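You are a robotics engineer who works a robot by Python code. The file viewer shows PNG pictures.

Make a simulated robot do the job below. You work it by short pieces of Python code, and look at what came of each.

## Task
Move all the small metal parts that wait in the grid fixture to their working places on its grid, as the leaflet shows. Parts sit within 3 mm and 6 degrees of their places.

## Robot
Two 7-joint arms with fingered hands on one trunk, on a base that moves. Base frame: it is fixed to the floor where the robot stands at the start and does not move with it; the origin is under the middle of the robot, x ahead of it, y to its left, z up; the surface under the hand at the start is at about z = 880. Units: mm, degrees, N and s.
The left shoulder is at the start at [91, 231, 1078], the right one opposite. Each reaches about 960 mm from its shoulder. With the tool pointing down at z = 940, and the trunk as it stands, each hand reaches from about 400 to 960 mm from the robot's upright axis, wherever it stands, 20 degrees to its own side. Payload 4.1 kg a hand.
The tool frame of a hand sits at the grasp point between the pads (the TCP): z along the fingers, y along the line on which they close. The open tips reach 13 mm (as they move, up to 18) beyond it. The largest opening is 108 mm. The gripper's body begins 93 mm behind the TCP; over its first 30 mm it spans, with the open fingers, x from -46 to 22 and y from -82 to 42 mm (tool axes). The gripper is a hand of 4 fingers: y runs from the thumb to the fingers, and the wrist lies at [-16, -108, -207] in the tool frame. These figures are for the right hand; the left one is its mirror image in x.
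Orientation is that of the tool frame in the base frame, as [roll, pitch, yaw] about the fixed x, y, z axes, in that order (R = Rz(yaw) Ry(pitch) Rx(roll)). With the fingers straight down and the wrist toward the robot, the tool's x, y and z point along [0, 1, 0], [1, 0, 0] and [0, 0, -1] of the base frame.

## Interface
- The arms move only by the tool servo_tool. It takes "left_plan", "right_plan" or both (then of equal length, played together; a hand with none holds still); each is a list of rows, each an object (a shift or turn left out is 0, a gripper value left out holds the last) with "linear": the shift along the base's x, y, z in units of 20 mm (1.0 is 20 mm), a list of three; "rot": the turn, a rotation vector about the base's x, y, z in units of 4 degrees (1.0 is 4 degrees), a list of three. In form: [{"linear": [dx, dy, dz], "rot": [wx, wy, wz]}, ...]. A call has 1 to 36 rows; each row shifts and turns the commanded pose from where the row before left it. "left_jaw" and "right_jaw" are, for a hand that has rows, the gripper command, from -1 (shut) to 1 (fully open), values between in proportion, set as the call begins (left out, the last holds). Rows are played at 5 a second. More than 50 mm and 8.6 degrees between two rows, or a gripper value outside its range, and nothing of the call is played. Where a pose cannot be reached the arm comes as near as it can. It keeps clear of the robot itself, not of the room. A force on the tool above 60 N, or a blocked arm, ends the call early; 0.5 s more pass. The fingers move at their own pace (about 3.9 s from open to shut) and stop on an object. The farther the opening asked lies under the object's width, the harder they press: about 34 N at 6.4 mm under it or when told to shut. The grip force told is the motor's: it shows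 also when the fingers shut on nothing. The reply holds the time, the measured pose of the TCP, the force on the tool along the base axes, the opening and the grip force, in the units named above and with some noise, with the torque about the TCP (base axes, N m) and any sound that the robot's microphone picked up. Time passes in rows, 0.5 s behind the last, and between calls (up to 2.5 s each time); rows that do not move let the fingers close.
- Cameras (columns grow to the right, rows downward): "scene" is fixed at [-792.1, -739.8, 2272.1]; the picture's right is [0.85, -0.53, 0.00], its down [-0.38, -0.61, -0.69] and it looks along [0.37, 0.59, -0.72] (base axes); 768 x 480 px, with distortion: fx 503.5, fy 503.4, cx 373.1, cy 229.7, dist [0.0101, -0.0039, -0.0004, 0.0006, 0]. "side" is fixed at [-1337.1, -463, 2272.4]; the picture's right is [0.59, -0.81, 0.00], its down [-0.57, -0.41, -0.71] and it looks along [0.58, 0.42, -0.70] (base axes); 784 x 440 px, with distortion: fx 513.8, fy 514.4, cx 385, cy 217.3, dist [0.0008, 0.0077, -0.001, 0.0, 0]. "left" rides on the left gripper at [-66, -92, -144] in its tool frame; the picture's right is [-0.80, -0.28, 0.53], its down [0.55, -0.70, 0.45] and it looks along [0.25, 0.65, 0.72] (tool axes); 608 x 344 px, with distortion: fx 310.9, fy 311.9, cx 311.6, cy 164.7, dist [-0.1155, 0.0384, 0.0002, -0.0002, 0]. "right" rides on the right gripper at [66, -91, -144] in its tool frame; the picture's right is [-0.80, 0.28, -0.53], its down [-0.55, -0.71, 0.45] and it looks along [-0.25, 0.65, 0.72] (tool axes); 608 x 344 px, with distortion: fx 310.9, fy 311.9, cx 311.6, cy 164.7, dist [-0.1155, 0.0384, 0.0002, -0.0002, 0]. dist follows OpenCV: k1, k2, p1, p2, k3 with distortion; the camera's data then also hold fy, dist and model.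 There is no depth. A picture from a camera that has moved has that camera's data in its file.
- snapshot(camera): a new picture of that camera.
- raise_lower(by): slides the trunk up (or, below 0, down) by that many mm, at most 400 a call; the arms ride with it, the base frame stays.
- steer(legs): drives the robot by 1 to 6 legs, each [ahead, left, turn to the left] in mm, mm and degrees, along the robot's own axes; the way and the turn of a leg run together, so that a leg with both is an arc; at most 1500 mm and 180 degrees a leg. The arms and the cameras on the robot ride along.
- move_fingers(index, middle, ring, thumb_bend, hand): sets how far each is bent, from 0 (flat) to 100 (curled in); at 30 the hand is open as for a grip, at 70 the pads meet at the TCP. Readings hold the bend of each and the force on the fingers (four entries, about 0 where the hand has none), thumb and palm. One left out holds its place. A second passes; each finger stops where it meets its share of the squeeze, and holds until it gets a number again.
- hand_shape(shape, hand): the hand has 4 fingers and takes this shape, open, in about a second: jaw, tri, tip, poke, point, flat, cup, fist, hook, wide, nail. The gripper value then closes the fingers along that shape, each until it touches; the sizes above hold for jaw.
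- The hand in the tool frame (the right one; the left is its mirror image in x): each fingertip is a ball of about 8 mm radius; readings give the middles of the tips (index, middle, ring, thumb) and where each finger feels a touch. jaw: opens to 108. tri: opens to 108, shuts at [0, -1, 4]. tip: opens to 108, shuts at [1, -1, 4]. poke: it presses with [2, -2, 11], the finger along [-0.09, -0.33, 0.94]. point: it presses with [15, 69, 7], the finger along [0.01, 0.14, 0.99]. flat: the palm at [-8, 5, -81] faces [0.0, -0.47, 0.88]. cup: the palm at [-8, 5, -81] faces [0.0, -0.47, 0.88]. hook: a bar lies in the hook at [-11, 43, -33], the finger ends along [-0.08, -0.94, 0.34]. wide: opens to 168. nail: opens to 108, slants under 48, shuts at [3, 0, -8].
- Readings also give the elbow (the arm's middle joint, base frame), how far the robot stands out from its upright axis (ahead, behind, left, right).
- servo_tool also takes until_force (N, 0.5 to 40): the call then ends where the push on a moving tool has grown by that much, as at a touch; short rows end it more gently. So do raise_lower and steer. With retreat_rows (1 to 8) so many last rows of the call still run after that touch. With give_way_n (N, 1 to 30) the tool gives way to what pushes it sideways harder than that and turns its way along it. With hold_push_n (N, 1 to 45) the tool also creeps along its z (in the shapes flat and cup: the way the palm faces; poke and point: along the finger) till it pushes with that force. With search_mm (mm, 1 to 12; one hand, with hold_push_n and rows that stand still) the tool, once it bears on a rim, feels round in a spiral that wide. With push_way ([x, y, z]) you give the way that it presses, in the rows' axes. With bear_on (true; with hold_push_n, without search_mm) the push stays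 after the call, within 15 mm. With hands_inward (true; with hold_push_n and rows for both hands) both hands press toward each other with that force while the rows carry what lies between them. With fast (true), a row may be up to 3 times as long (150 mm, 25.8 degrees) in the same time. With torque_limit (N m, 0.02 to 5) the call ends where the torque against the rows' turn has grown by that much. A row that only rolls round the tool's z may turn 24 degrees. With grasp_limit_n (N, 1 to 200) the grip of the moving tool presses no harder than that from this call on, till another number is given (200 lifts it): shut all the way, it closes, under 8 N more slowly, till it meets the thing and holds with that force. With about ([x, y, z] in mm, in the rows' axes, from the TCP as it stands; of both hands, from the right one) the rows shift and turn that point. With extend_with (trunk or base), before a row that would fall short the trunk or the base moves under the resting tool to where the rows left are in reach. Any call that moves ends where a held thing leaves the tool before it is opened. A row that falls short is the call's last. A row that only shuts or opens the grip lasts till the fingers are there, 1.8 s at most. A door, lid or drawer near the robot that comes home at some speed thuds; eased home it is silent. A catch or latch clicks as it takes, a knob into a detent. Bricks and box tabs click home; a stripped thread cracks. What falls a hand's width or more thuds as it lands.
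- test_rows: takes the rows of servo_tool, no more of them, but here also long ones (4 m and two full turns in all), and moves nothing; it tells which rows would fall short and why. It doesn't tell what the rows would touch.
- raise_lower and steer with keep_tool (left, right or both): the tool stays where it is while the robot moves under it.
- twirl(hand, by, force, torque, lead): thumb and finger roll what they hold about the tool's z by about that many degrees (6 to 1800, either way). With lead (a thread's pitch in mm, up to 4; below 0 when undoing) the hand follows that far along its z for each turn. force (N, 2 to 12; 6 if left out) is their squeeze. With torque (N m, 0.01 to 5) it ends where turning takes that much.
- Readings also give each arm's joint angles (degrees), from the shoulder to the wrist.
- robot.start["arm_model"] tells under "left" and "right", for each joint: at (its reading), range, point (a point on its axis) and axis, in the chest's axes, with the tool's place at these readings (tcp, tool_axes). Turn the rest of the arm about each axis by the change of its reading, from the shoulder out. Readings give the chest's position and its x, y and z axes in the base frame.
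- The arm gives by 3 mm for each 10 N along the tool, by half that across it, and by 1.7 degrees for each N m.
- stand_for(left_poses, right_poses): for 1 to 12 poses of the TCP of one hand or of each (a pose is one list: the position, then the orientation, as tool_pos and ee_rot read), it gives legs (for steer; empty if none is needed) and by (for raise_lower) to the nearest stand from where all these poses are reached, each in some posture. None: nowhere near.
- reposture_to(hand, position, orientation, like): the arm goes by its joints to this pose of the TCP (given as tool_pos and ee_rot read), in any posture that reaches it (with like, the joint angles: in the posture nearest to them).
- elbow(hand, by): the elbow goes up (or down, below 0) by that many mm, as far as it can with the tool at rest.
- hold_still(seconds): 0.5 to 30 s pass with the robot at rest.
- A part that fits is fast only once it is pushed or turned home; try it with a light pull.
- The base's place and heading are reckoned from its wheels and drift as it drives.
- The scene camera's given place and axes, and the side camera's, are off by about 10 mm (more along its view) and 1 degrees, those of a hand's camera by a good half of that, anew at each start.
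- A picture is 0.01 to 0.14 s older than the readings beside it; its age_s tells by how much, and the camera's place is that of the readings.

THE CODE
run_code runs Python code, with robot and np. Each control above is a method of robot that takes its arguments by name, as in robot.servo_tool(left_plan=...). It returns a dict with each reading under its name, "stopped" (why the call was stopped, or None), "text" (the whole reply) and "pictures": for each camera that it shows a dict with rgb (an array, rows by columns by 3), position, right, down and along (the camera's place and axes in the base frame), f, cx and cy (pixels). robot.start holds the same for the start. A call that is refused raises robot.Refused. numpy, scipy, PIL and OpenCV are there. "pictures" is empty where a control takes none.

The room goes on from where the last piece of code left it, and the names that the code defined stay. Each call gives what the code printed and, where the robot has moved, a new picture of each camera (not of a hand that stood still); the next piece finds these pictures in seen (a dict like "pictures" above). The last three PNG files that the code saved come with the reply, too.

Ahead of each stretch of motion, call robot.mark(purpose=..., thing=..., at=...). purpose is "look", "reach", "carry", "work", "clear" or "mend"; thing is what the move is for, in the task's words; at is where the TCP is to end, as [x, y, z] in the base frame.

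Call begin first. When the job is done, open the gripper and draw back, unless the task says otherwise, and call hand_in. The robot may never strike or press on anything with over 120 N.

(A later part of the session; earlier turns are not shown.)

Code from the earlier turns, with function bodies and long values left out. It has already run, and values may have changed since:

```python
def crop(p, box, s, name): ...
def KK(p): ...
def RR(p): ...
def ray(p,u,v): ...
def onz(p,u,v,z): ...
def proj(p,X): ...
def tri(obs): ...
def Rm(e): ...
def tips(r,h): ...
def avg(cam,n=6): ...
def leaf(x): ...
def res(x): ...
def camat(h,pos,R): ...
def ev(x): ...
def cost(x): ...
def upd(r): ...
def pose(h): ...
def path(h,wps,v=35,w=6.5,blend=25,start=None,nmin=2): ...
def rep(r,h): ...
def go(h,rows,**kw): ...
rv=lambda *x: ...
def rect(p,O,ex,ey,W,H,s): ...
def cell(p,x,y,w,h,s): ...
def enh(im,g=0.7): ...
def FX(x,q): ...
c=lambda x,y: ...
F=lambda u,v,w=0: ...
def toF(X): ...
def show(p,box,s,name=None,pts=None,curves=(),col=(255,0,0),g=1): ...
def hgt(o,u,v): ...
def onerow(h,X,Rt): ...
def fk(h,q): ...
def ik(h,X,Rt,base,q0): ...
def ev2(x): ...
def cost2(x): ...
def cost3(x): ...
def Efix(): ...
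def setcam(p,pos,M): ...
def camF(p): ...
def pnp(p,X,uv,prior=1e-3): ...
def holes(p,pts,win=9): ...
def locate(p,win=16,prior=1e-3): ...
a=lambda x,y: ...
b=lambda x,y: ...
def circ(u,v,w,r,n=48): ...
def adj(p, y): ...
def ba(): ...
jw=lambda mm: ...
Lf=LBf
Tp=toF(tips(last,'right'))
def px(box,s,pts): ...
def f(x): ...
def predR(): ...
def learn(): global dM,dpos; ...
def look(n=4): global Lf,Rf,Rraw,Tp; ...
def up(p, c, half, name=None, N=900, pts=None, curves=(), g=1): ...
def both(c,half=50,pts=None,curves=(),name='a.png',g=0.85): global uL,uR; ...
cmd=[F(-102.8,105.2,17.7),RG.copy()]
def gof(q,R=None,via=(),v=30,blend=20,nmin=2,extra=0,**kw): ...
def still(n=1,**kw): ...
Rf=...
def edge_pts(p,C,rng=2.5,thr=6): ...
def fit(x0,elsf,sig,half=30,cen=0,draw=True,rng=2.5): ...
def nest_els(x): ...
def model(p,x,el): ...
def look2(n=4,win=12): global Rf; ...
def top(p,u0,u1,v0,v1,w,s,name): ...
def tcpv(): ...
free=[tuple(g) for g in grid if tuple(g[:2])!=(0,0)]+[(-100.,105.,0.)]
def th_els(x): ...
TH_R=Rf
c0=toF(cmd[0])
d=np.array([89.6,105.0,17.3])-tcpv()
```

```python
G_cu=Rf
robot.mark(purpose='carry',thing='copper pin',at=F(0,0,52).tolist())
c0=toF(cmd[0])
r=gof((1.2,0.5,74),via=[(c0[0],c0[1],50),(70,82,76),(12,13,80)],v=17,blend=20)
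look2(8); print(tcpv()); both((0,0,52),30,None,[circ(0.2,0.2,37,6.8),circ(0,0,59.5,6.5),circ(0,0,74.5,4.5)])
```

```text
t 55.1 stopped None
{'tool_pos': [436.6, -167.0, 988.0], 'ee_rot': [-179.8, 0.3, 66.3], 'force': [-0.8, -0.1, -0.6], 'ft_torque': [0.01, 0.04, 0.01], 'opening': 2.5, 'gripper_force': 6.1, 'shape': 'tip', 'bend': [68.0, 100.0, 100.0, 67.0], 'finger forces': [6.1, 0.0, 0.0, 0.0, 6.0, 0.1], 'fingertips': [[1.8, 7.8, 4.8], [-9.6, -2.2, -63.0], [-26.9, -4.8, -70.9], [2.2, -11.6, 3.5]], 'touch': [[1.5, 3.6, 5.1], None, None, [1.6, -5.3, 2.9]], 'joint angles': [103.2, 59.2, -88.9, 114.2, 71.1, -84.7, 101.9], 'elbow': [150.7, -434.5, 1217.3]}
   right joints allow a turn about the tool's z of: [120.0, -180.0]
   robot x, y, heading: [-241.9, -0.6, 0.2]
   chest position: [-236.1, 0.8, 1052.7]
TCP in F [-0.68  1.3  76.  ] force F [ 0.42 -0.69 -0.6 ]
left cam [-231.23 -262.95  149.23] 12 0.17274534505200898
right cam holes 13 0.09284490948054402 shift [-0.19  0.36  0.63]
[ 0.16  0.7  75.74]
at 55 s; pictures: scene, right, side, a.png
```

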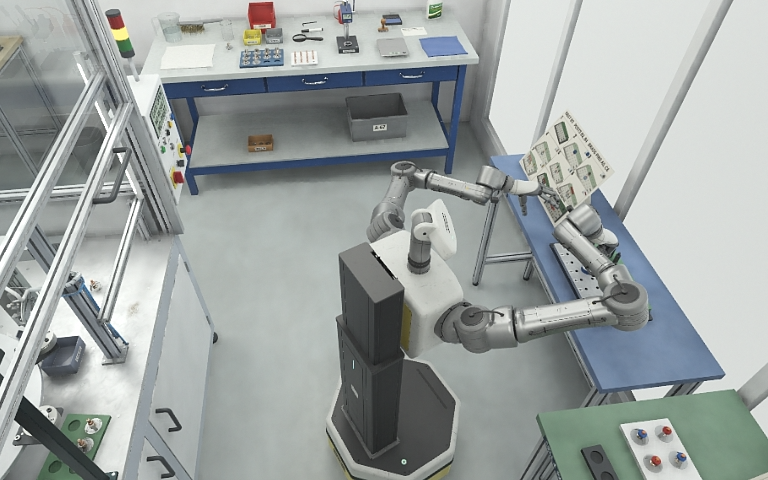

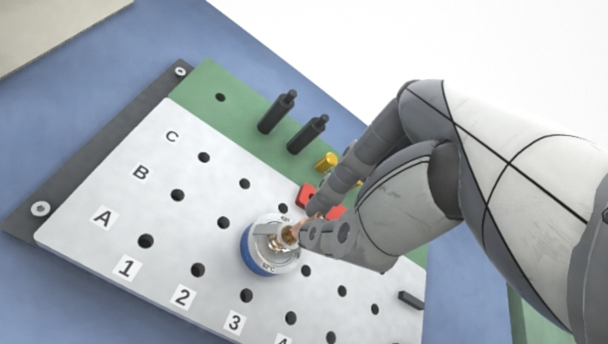

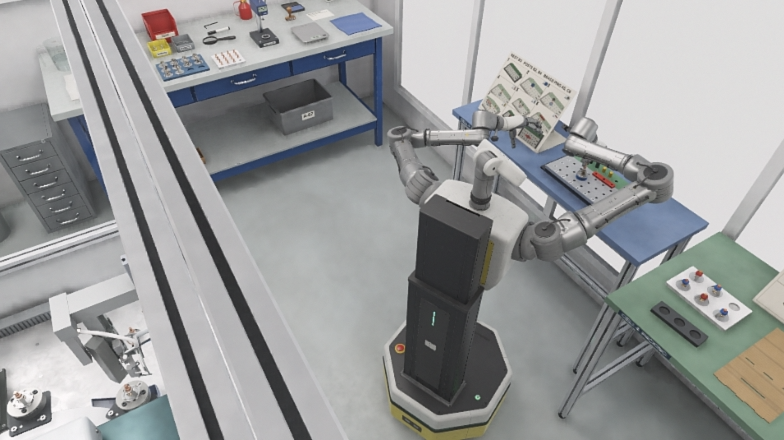

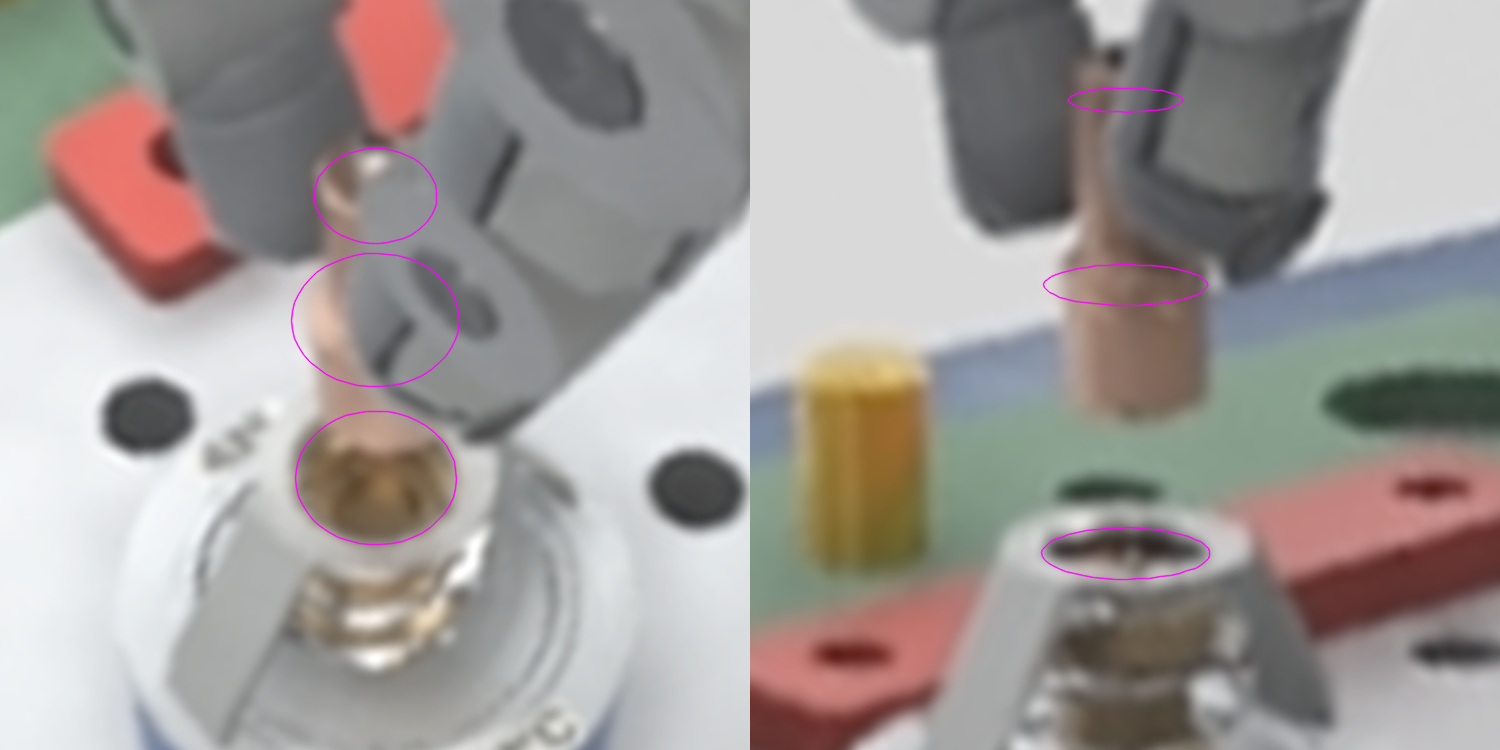

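```python
learn()
def cu_els(x):
    return [(Lf,('c',x[5],0,-60,60)),(Lf,('s',x[5],1.5,7,-1)),(Lf,('s',x[5],1.5,7,1)),(Lf,('s',4.3,16,24,-1)),(Rf,('c',x[5],0,-60,10)),(Rf,('s',x[5],1,7,-1)),(Rf,('s',4.3,17,24,-1))]
xc=fit([0.5,-0.8,49.5,0,0,5.8],cu_els,[3,3,2,2,2,.4],22,3,rng=1.5)
xb=fit([0.2,0.2,37,0,0,6.5],lambda x:[(Rf,('c',x[5],0,-110,100)),(TH_R,('c',x[5],0,100,400)),(Lf,('c',x[5],0,80,280))],[2,2,.5,.3,.3,.5],draw=False,rng=1.5)
```

```text
fit [ 0.5  -0.95 50.04 -2.27 -0.14  5.71] +- [0.13 0.15 0.2  1.64 1.14 0.08] med 0.14558127212978828
fit [ 0.28  0.4  36.91 -0.23  0.06  6.75] +- [0.07 0.09 0.11 0.46 0.3  0.04] med 0.17547537521251214
at 55 s; pictures: b.png
```

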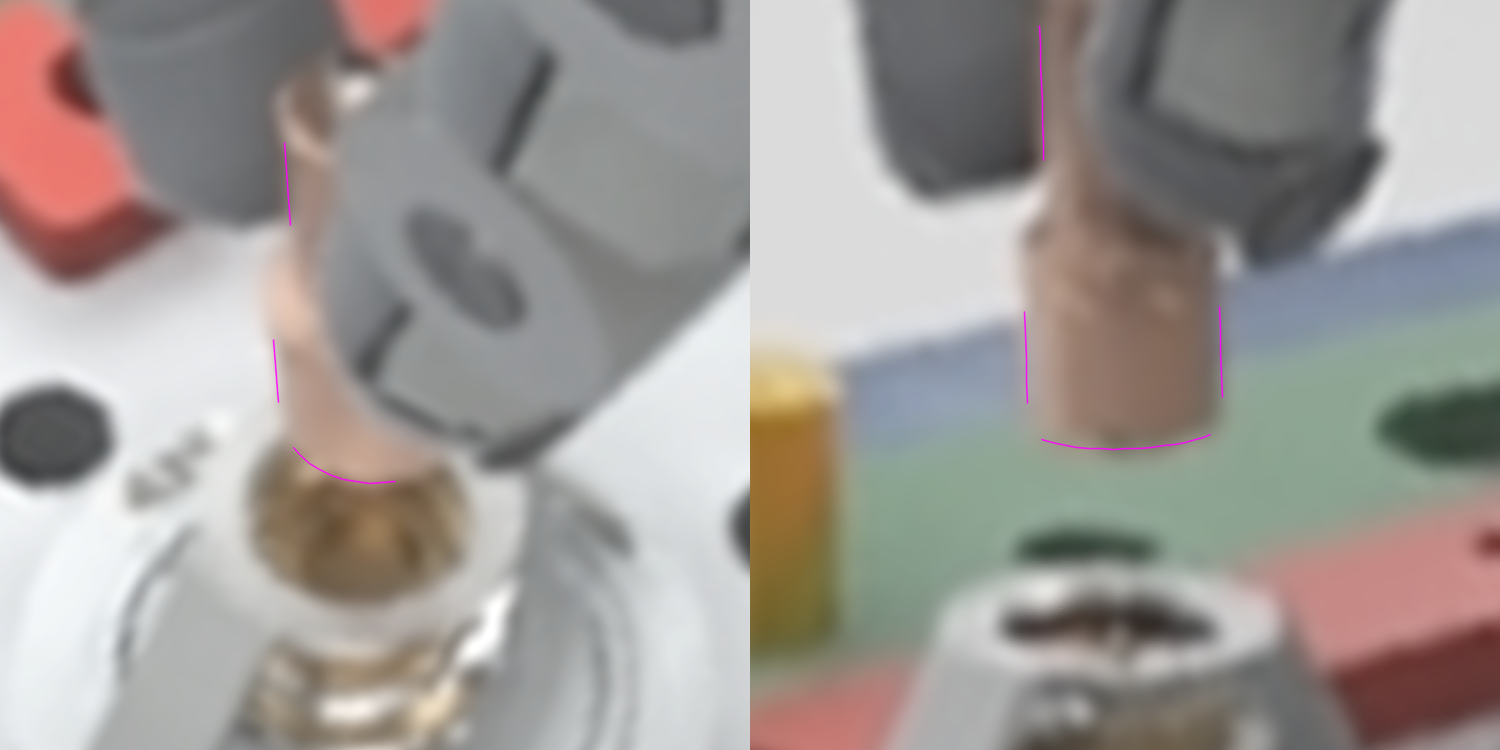

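```python
c0=toF(cmd[0])+[-0.2,1.2,0]; z0=tcpv()[2]
r=gof(c0+[0,0,-26],via=[c0+[0,0,-6]],v=3.5,blend=3,until_force=2.5)
look2(); print(tcpv()); cmd[0]=F(*(c0+[0,0,tcpv()[2]-z0])); print('pin bottom',50.04+tcpv()[2]-z0)
both((0,0,40),30,None,[circ(0.3,0.4,37,6.8)])
```

```text
t 57.2 stopped stopped in row 8 (right hand): the force on the tool changed by as much as was asked; the commanded pose now lies on the row's line, as far along as the tool got
{'tool_pos': [438.5, -168.3, 969.8], 'ee_rot': [-179.7, 0.2, 66.4], 'force': [0.1, -0.2, 0.9], 'ft_torque': [-0.02, -0.01, -0.02], 'opening': 0.8, 'gripper_force': 6.2, 'shape': 'tip', 'bend': [68.0, 100.0, 100.0, 68.0], 'finger forces': [6.1, 0.1, 0.0, 0.0, 6.4, 0.0], 'fingertips': [[1.8, 7.8, 4.8], [-9.6, -2.2, -63.0], [-26.9, -4.8, -70.9], [-0.1, -11.9, 2.9]], 'touch': [[0.9, 2.8, 4.5], None, None, [1.2, -5.9, 3.6]], 'joint angles': [102.1, 58.8, -90.5, 114.6, 69.3, -83.2, 103.2], 'elbow': [151.6, -429.0, 1206.9]}
   right joints allow a turn about the tool's z of: [120.0, -190.0]
   robot x, y, heading: [-241.9, -0.6, 0.2]
   chest position: [-236.4, 0.9, 1052.4]
   stopped in row 8 (right hand): the force on the tool changed by as much as was asked; the commanded pose now lies on the row's line, as far along as the tool got
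TCP in F [-0.26  3.57 57.8 ] force F [0.14 0.17 0.9 ]
left cam [-231.46 -262.94  149.11] 12 0.14536996575356106
right cam holes 13 0.140111933675247 shift [-1.46 -0.12 -1.08]
[-0.94  1.96 56.55]
pin bottom 30.84976046612357
at 57 s; pictures: scene, right, side, a.png
```

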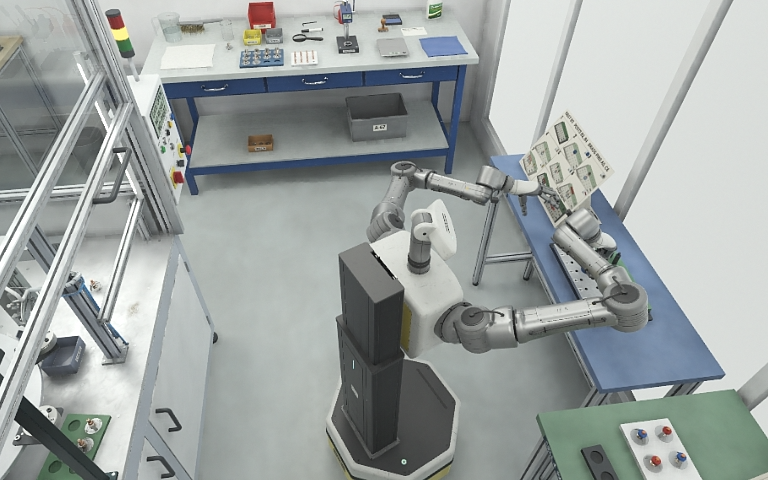

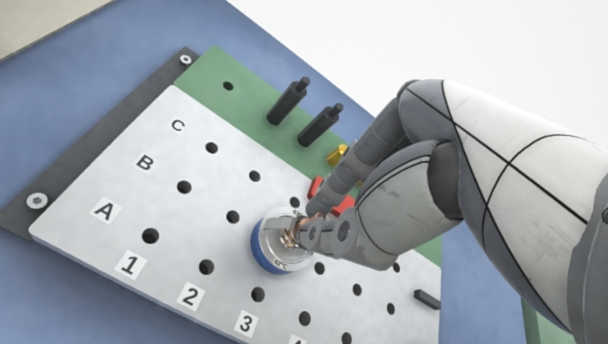

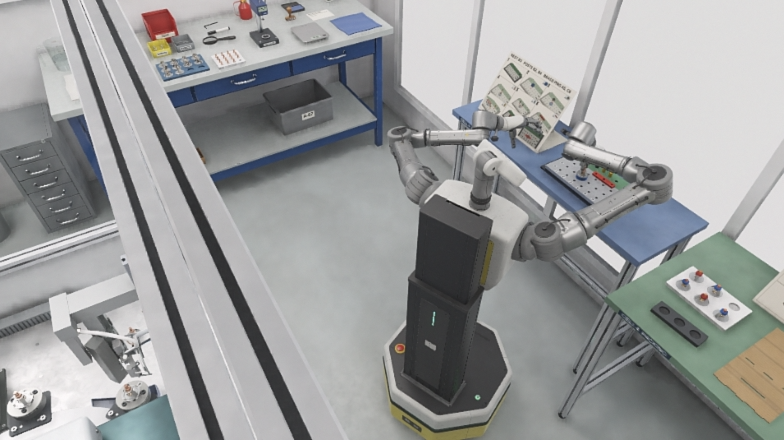

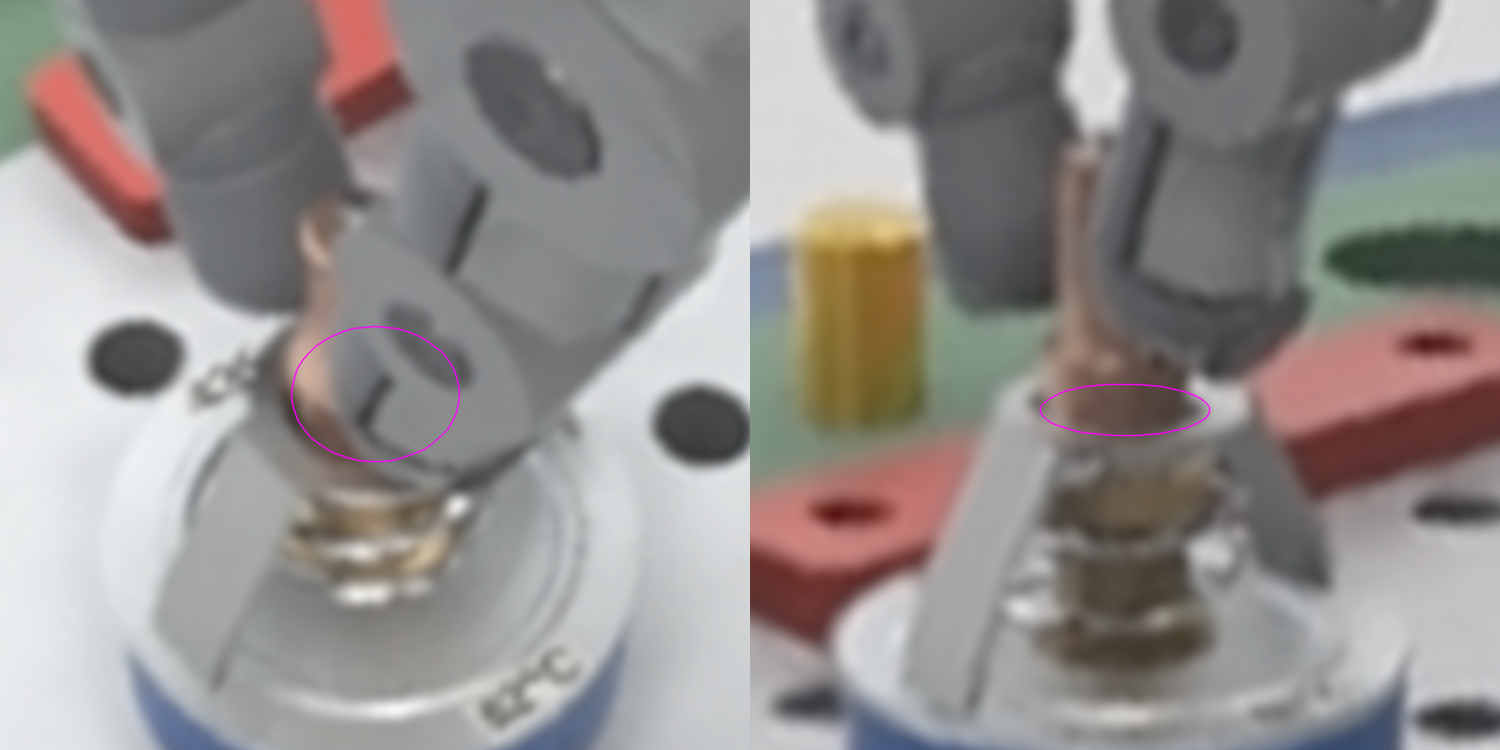

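```python
robot.mark(purpose='clear',thing='copper pin',at=F(0,2,84).tolist())
c0=toF(cmd[0])
r=still(1,jaw=jw(22))
r=gof(c0+[0,0,29],v=14)
look2(8); print(tcpv()); both((0,0,42),26,None,[circ(0.3,0.4,37,6.8),circ(0.3,0.4,56,4.4)])
```

```text
t 58.9 stopped None
{'tool_pos': [439.0, -167.3, 967.3], 'ee_rot': [-179.7, 0.2, 66.4], 'force': [-0.2, 0.2, -0.1], 'mean force': [0.07, -0.03, 0.52], 'ft_torque': [-0.01, -0.02, -0.04], 'opening': 22.7, 'gripper_force': 0.1, 'shape': 'tip', 'bend': [61.0, 94.0, 95.0, 62.0], 'finger forces': [0.0, 0.0, 0.0, 0.1, 0.0, 0.0], 'fingertips': [[1.6, 18.8, 4.4], [-8.7, -4.1, -52.6], [-27.1, -8.5, -59.9], [-1.0, -19.3, 3.3]], 'joint angles': [102.1, 58.8, -90.5, 114.6, 69.3, -83.2, 103.3], 'elbow': [152.2, -431.5, 1206.8]}
   right joints allow a turn about the tool's z of: [120.0, -190.0]
   robot x, y, heading: [-241.9, -0.6, 0.2]
   chest position: [-236.1, 0.8, 1052.4]
TCP in F [-1.37  3.62 55.3 ] force F [-0.1  -0.26 -0.1 ]
t 60.8 stopped None
{'tool_pos': [437.5, -169.0, 996.8], 'ee_rot': [-179.8, 0.2, 66.3], 'force': [0.0, 0.4, 0.8], 'ft_torque': [0.03, -0.01, 0.02], 'opening': 22.7, 'gripper_force': 0.0, 'shape': 'tip', 'bend': [61.0, 93.0, 95.0, 62.0], 'finger forces': [0.0, 0.0, 0.0, 0.1, 0.1, 0.1], 'fingertips': [[1.6, 18.8, 4.4], [-8.8, -4.0, -50.9], [-27.1, -8.5, -59.9], [-1.0, -19.3, 3.3]], 'joint angles': [104.1, 59.4, -88.8, 113.7, 72.2, -84.8, 101.1], 'elbow': [146.6, -434.7, 1215.9]}
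   right joints allow a turn about the tool's z of: [120.0, -170.0]
   robot x, y, heading: [-241.9, -0.6, 0.2]
   chest position: [-236.1, 0.8, 1052.4]
TCP in F [ 0.79  2.94 84.8 ] force F [-0.37 -0.16  0.8 ]
left cam [-231.24 -262.96  149.15] 12 0.19381737415177616
right cam holes 13 0.15482272911753125 shift [-0.71 -0.51 -0.23]
[-0.15  1.22 84.7 ]
at 61 s; pictures: scene, right, side, a.png
```

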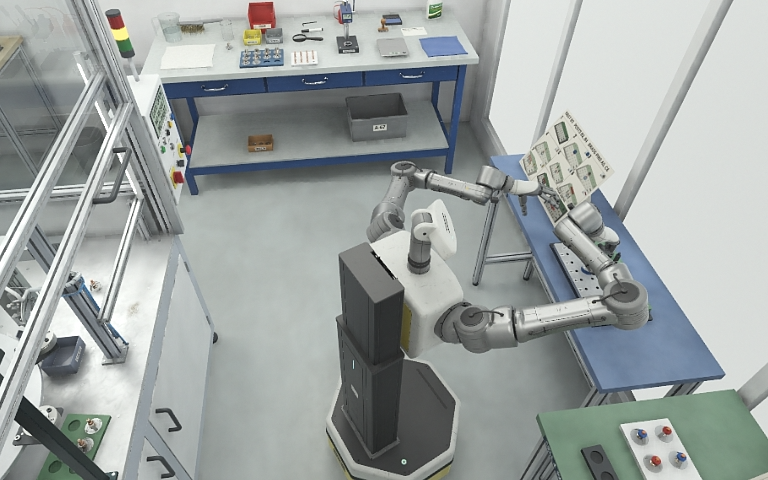

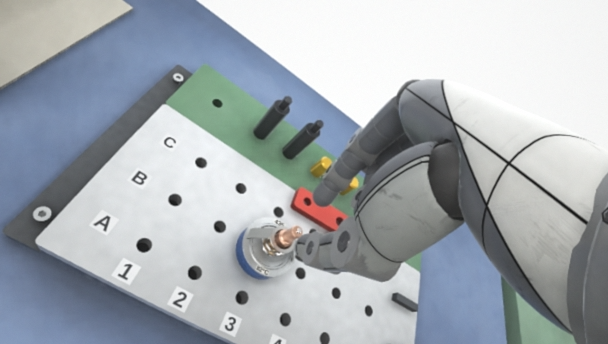

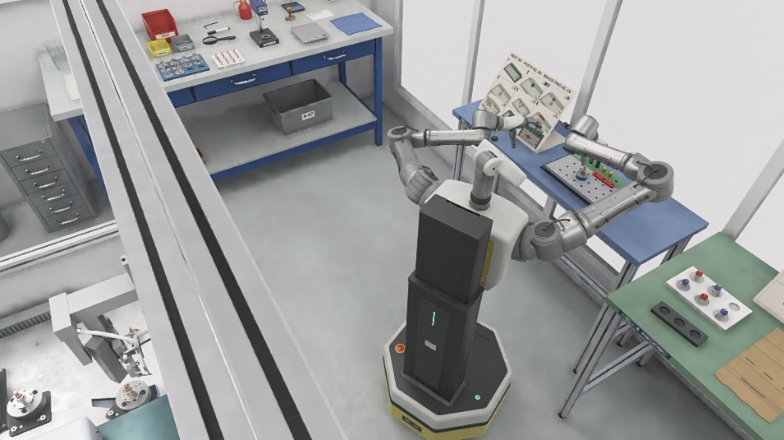

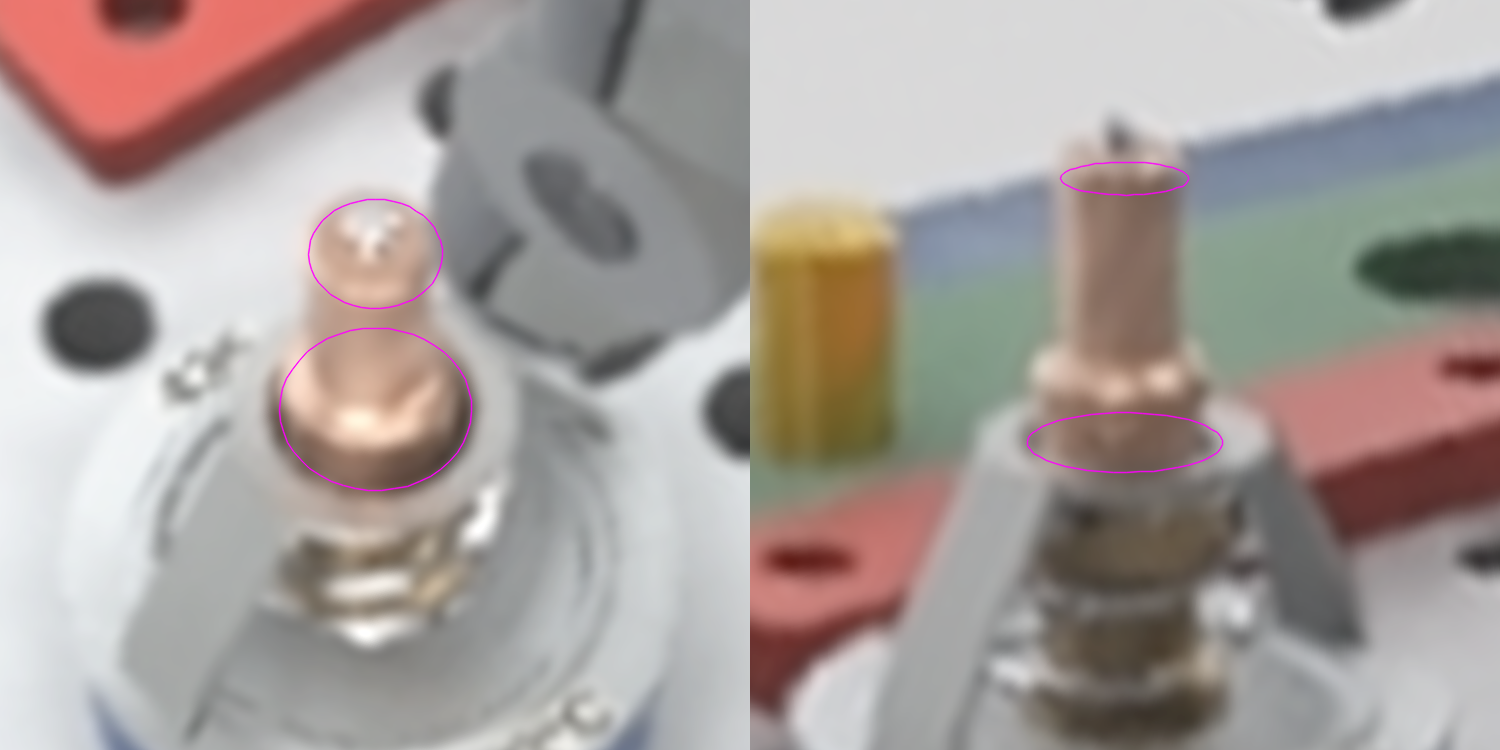

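```python
learn()
robot.mark(purpose='reach',thing='first post',at=F(-50,105,38).tolist())
r=upd(robot.hand_shape(shape='tri',hand='right'))
r=gof((-49,105.3,64),via=[(-20,45,90),(-47,101,84)],v=13,extra=1,jaw=jw(28))
look2(); print(tcpv()); both((-50,105,35),42,Tp,[circ(-50,105,0,7.3),circ(-50,105,46,7.3),circ(-50,105,57,3.7)])
```

```text
t 64.5 stopped None
{'tool_pos': [552.6, -163.5, 976.3], 'ee_rot': [-179.7, 0.3, 66.4], 'force': [1.0, 0.2, -0.9], 'ft_torque': [-0.02, 0.04, 0.01], 'opening': 28.3, 'gripper_force': 0.0, 'shape': 'tri', 'bend': [60.0, 59.0, 95.0, 60.0], 'finger forces': [0.0, 0.0, 0.0, 0.1, 0.0, 0.0], 'fingertips': [[8.7, 20.7, 4.2], [-8.8, 21.3, 4.4], [-27.1, -8.5, -59.9], [-0.7, -22.8, 3.4]], 'joint angles': [100.8, 47.6, -90.1, 87.1, 70.8, -77.5, 87.9], 'elbow': [191.6, -370.8, 1187.4]}
   right joints allow a turn about the tool's z of: [70.0, -110.0]
   robot x, y, heading: [-241.9, -0.6, 0.2]
   chest position: [-235.6, 1.0, 1052.4]
TCP in F [-50.87 105.94  64.3 ] force F [-0.59  0.83 -0.9 ]
left cam [-231.11 -263.21  149.18] 12 0.22559350987678617
right cam holes 2 0.012786113507206327 shift [-0.18  0.25 -0.83]
[-50.52 104.33  65.13]
at 65 s; pictures: scene, right, side, a.png
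```

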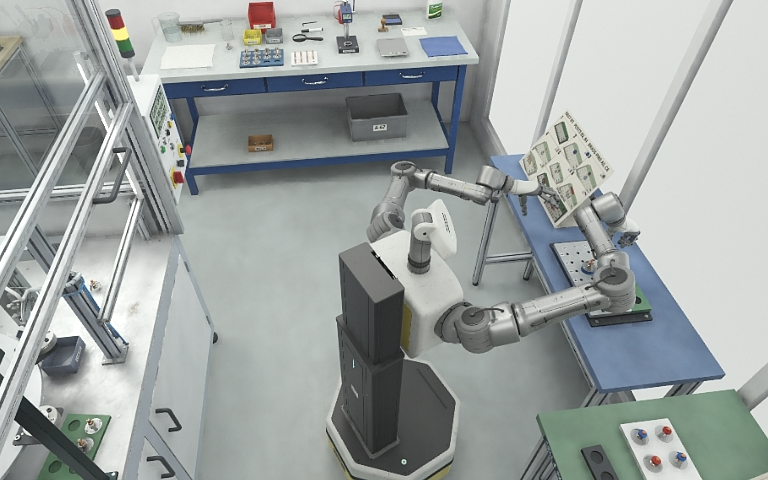

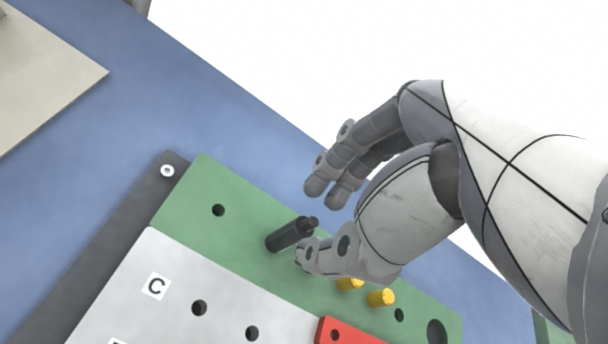

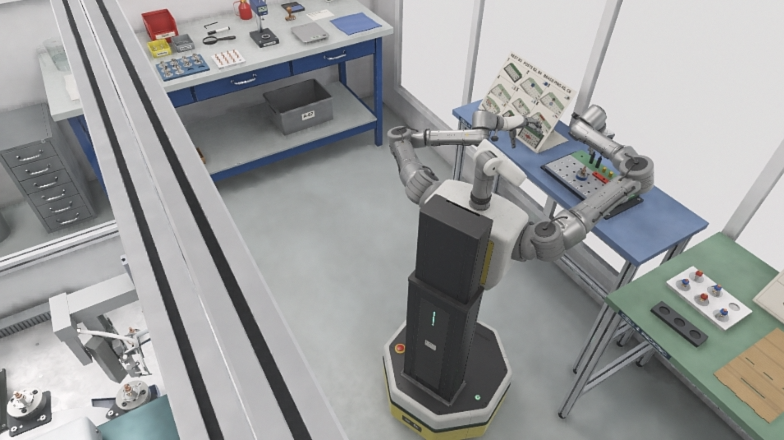

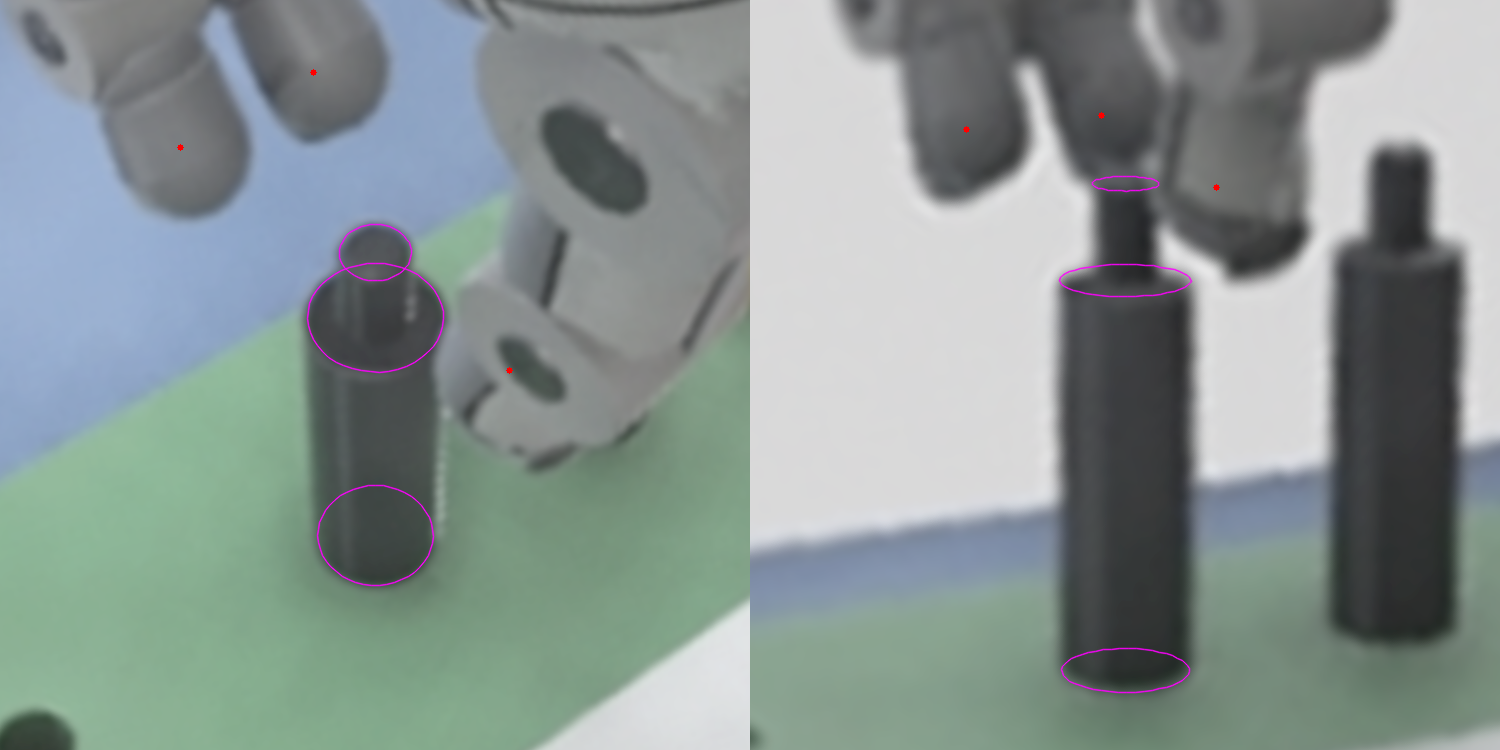

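```python
free+= [(90.,105.,0.)]
d=np.array([-50.4,105.3,38])-tcpv()
r=gof(toF(cmd[0])+d,v=12)
look2(2); print(tcpv())
d=np.array([-50.4,105.3,38])-tcpv(); d[2]=0; print(d)
if np.abs(d).max()<1.5:
    r=gof(toF(cmd[0])+d*0.6,extra=6,jaw=-1,grasp_limit_n=10)
    look2(); print(tcpv())
both((-50,105,30),42,Tp,[circ(-50,105,0,7.4),circ(-50,105,46,7.4),circ(-50,105,57,3.7)])
```

```text
t 65.7 stopped None
{'tool_pos': [552.3, -166.6, 948.7], 'ee_rot': [-179.8, 0.3, 66.4], 'force': [0.4, 0.1, -0.5], 'ft_torque': [-0.06, 0.02, 0.03], 'opening': 28.3, 'gripper_force': 0.0, 'shape': 'tri', 'bend': [60.0, 59.0, 95.0, 60.0], 'finger forces': [0.1, 0.0, 0.1, 0.0, 0.0, 0.1], 'fingertips': [[8.7, 20.7, 4.2], [-8.8, 21.3, 4.4], [-27.1, -8.5, -59.9], [-0.7, -22.8, 3.4]], 'joint angles': [99.2, 47.3, -91.7, 87.8, 69.1, -75.5, 89.7], 'elbow': [193.0, -372.8, 1177.6]}
   right joints allow a turn about the tool's z of: [70.0, -110.0]
   robot x, y, heading: [-241.9, -0.6, 0.2]
   chest position: [-234.7, -1.0, 1051.9]
TCP in F [-47.92 106.92  36.7 ] force F [-0.25  0.33 -0.5 ]
left cam [-231.04 -263.29  148.98] 12 0.18450371946437016
right cam holes 3 0.03926857312312954 shift [ 1.12 -0.14 -1.27]
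[-49.9  106.33  37.64]
[-0.5  -1.03  0.  ]
t 68.8 stopped None
{'tool_pos': [552.2, -164.8, 949.5], 'ee_rot': [-179.8, 0.2, 66.4], 'force': [-0.4, 0.1, 0.4], 'mean force': [0.04, 0.08, 0.41], 'ft_torque': [0.0, -0.04, -0.02], 'opening': 6.4, 'gripper_force': 7.4, 'shape': 'tri', 'bend': [68.0, 70.0, 100.0, 66.0], 'finger forces': [5.0, 2.4, 0.0, 0.1, 6.3, 0.0], 'fingertips': [[9.4, 9.4, 6.0], [-10.5, 8.8, 4.3], [-27.1, -3.7, -70.4], [-0.2, -14.3, 3.5]], 'touch': [[6.7, 5.2, 4.6], [-4.0, 5.9, 3.6], None, [-0.5, -7.8, 3.3]], 'joint angles': [99.2, 47.4, -91.7, 88.1, 69.0, -75.6, 90.0], 'elbow': [193.0, -372.8, 1177.6]}
   right joints allow a turn about the tool's z of: [70.0, -110.0]
   robot x, y, heading: [-241.9, -0.6, 0.2]
   chest position: [-234.8, -1.0, 1051.9]
TCP in F [-49.52 106.1   37.5 ] force F [ 0.07 -0.41  0.4 ]
left cam [-231.15 -263.04  148.93] 12 0.18005685207166508
right cam holes 3 0.021013883413878574 shift [-0.74 -0.65 -0.79]
[-50.35 105.01  37.87]
at 69 s; pictures: scene, right, side, a.png
```

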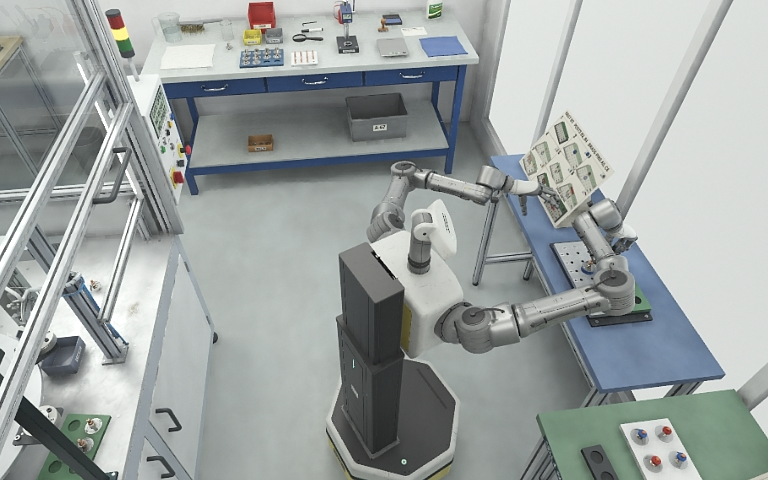

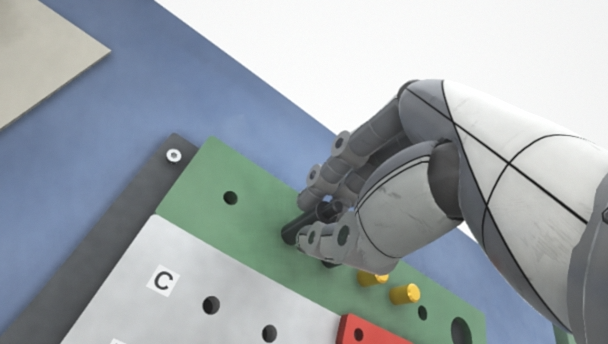

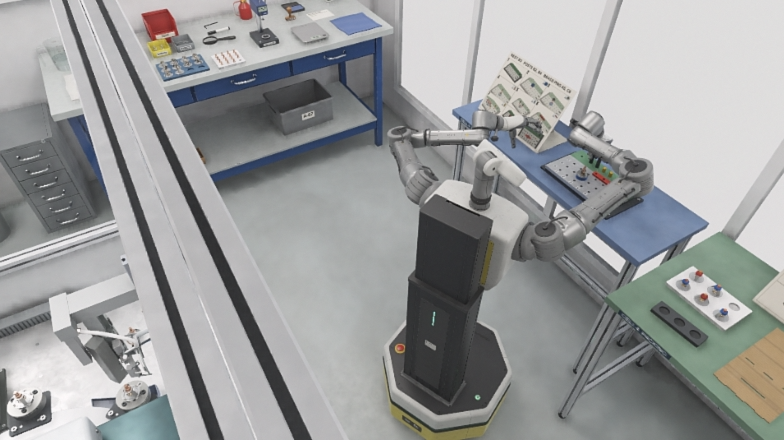

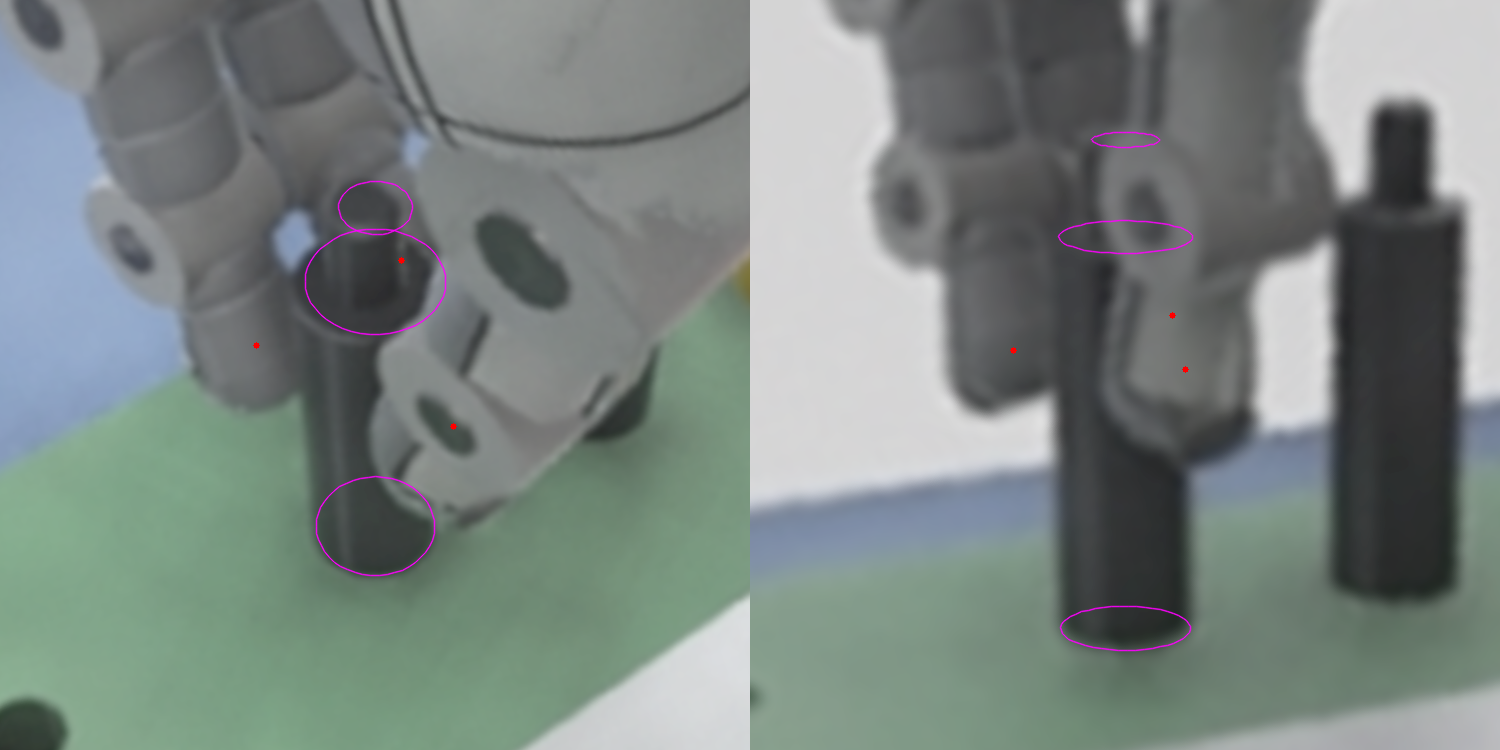

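```python
robot.mark(purpose='carry',thing='first post',at=F(-40,0,38).tolist())
c0=toF(cmd[0]); print(c0)
r=gof((-39.2,0.3,57),via=[(c0[0],c0[1],66),(-41,12,66)],v=15,blend=14)
free+= [(-50.,105.,0.)]
look2(8); print(tcpv()); both((-40,0,32),42,None,[circ(-40,0,0,4.9),circ(-40,0,19,7.4),circ(-40,0,65,7.4)])
```

```text
[-49.18 105.65  36.87]
t 71.5 stopped None
{'tool_pos': [452.5, -131.7, 969.3], 'ee_rot': [-179.8, 0.2, 66.3], 'force': [1.0, 1.4, -0.8], 'ft_torque': [0.02, 0.0, 0.01], 'opening': 6.5, 'gripper_force': 9.6, 'shape': 'tri', 'bend': [69.0, 69.0, 100.0, 66.0], 'finger forces': [7.2, 2.9, 0.0, 0.0, 8.5, 0.0], 'fingertips': [[9.7, 9.2, 3.8], [-10.5, 8.8, 4.3], [-27.1, -3.7, -70.4], [-0.2, -14.3, 3.5]], 'touch': [[5.5, 4.8, 4.3], [-5.3, 5.0, 5.0], None, [-0.4, -8.1, 2.5]], 'joint angles': [102.3, 53.0, -89.3, 110.0, 69.8, -84.7, 104.0], 'elbow': [172.5, -399.3, 1203.3]}
   right joints allow a turn about the tool's z of: [120.0, -170.0]
   robot x, y, heading: [-241.9, -0.6, 0.2]
   chest position: [-235.2, 0.2, 1052.0]
TCP in F [-39.39   1.54  57.3 ] force F [-1.69  0.35 -0.8 ]
left cam [-231.47 -263.    149.28] 13 0.19320626676482994
right cam holes 11 0.1463771069115389 shift [-0.04  0.07 -0.53]
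[-40.52  -0.12  57.54]
at 71 s; pictures: scene, right, side, a.png
```

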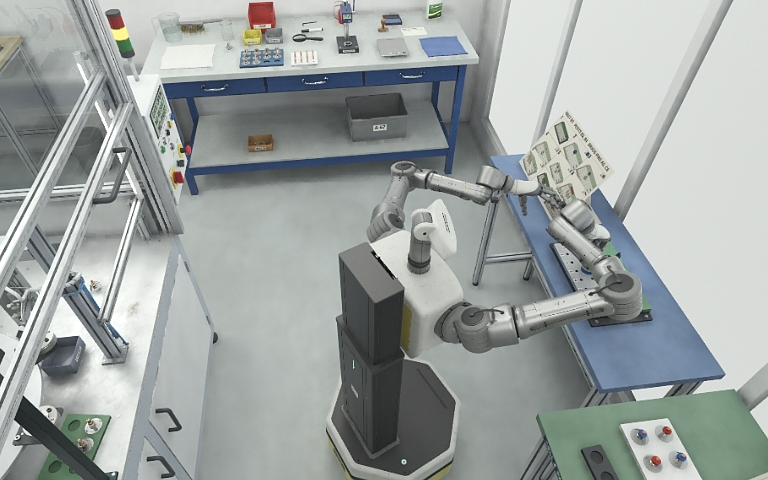

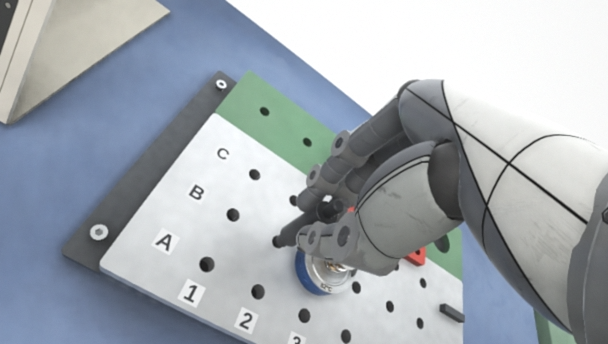

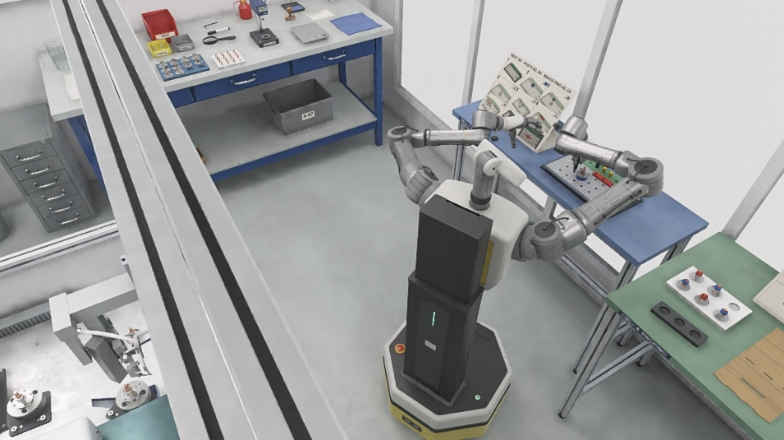

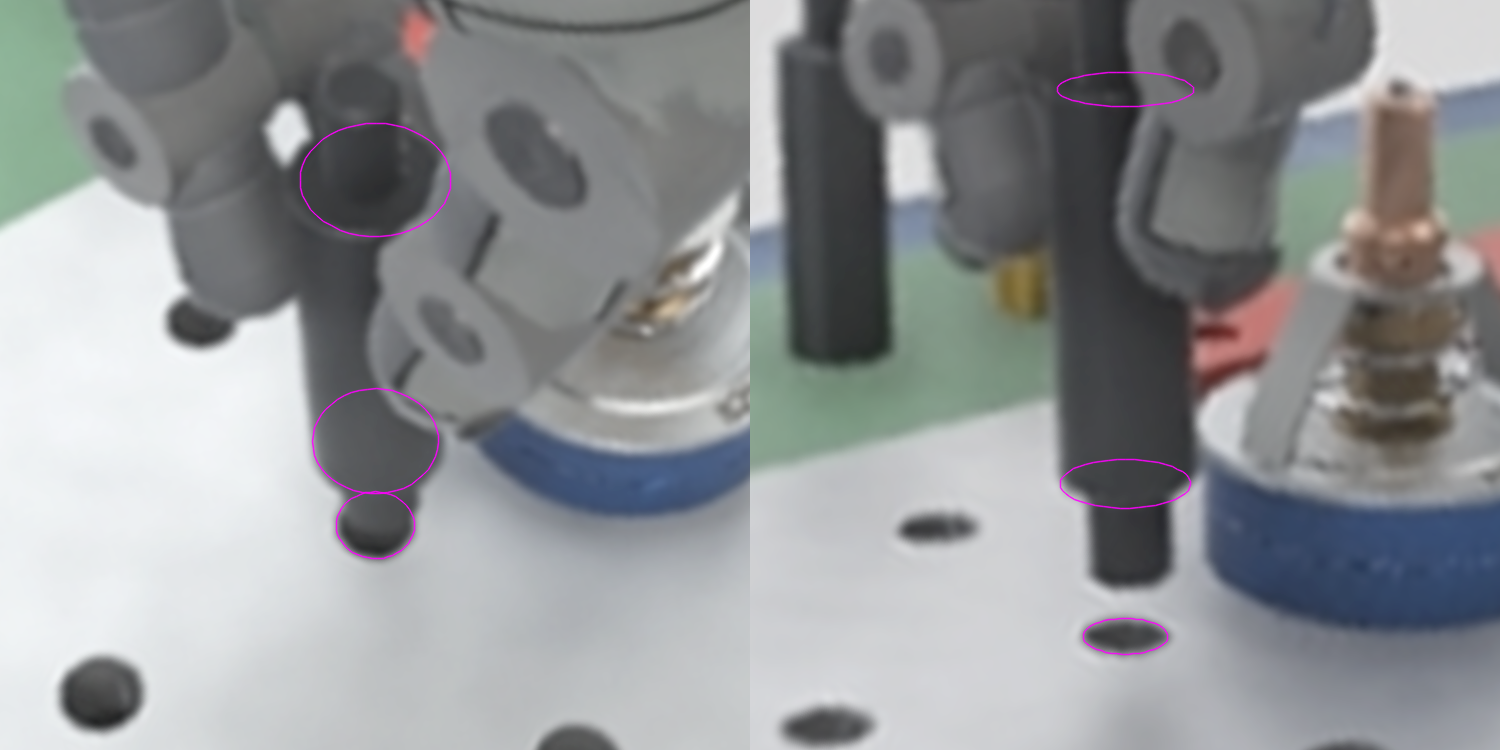

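```python
learn()
def post_els(x):
    return [(Lf,('s',x[5],2,22,-1)),(Lf,('s',x[5],2,18,1)),(Lf,('s',x[6],-10,-4,-1)),(Lf,('s',x[6],-10,-4,1)),(Lf,('c',x[6]-.6,x[7],-50,50)),(Lf,('c',x[5],0,-80,-52)),(Lf,('c',x[5],0,52,80)),
            (Rf,('s',x[5],1,24,-1)),(Rf,('c',x[5],0,-85,-45)),(Rf,('c',x[5],0,45,85)),(Rf,('c',x[5],46,-150,-118)),(Rf,('c',3.4,57,-250,-70))]
xp=fit([-39.7,-0.5,19.7,-2,-2,7.5,4.7,-12],post_els,[3,3,.3,4,4,.2,.2,.3],42,20,rng=1.5)
Rp=rv(xp[3],xp[4],0); print('peg tip',xp[:3]+Rp@[0,0,-12],'grip',xp[:3]+Rp@[0,0,34])
```

```text
fit [-40.79  -1.68  20.62  -2.54  -0.73   7.6    4.73 -12.06] +- [0.15 0.2  0.17 0.21 0.14 0.05 0.07 0.14] med 0.09712996595386136
peg tip [-40.64  -2.22   8.63] grip [-41.23  -0.18  54.58]
at 71 s; pictures: b.png
```

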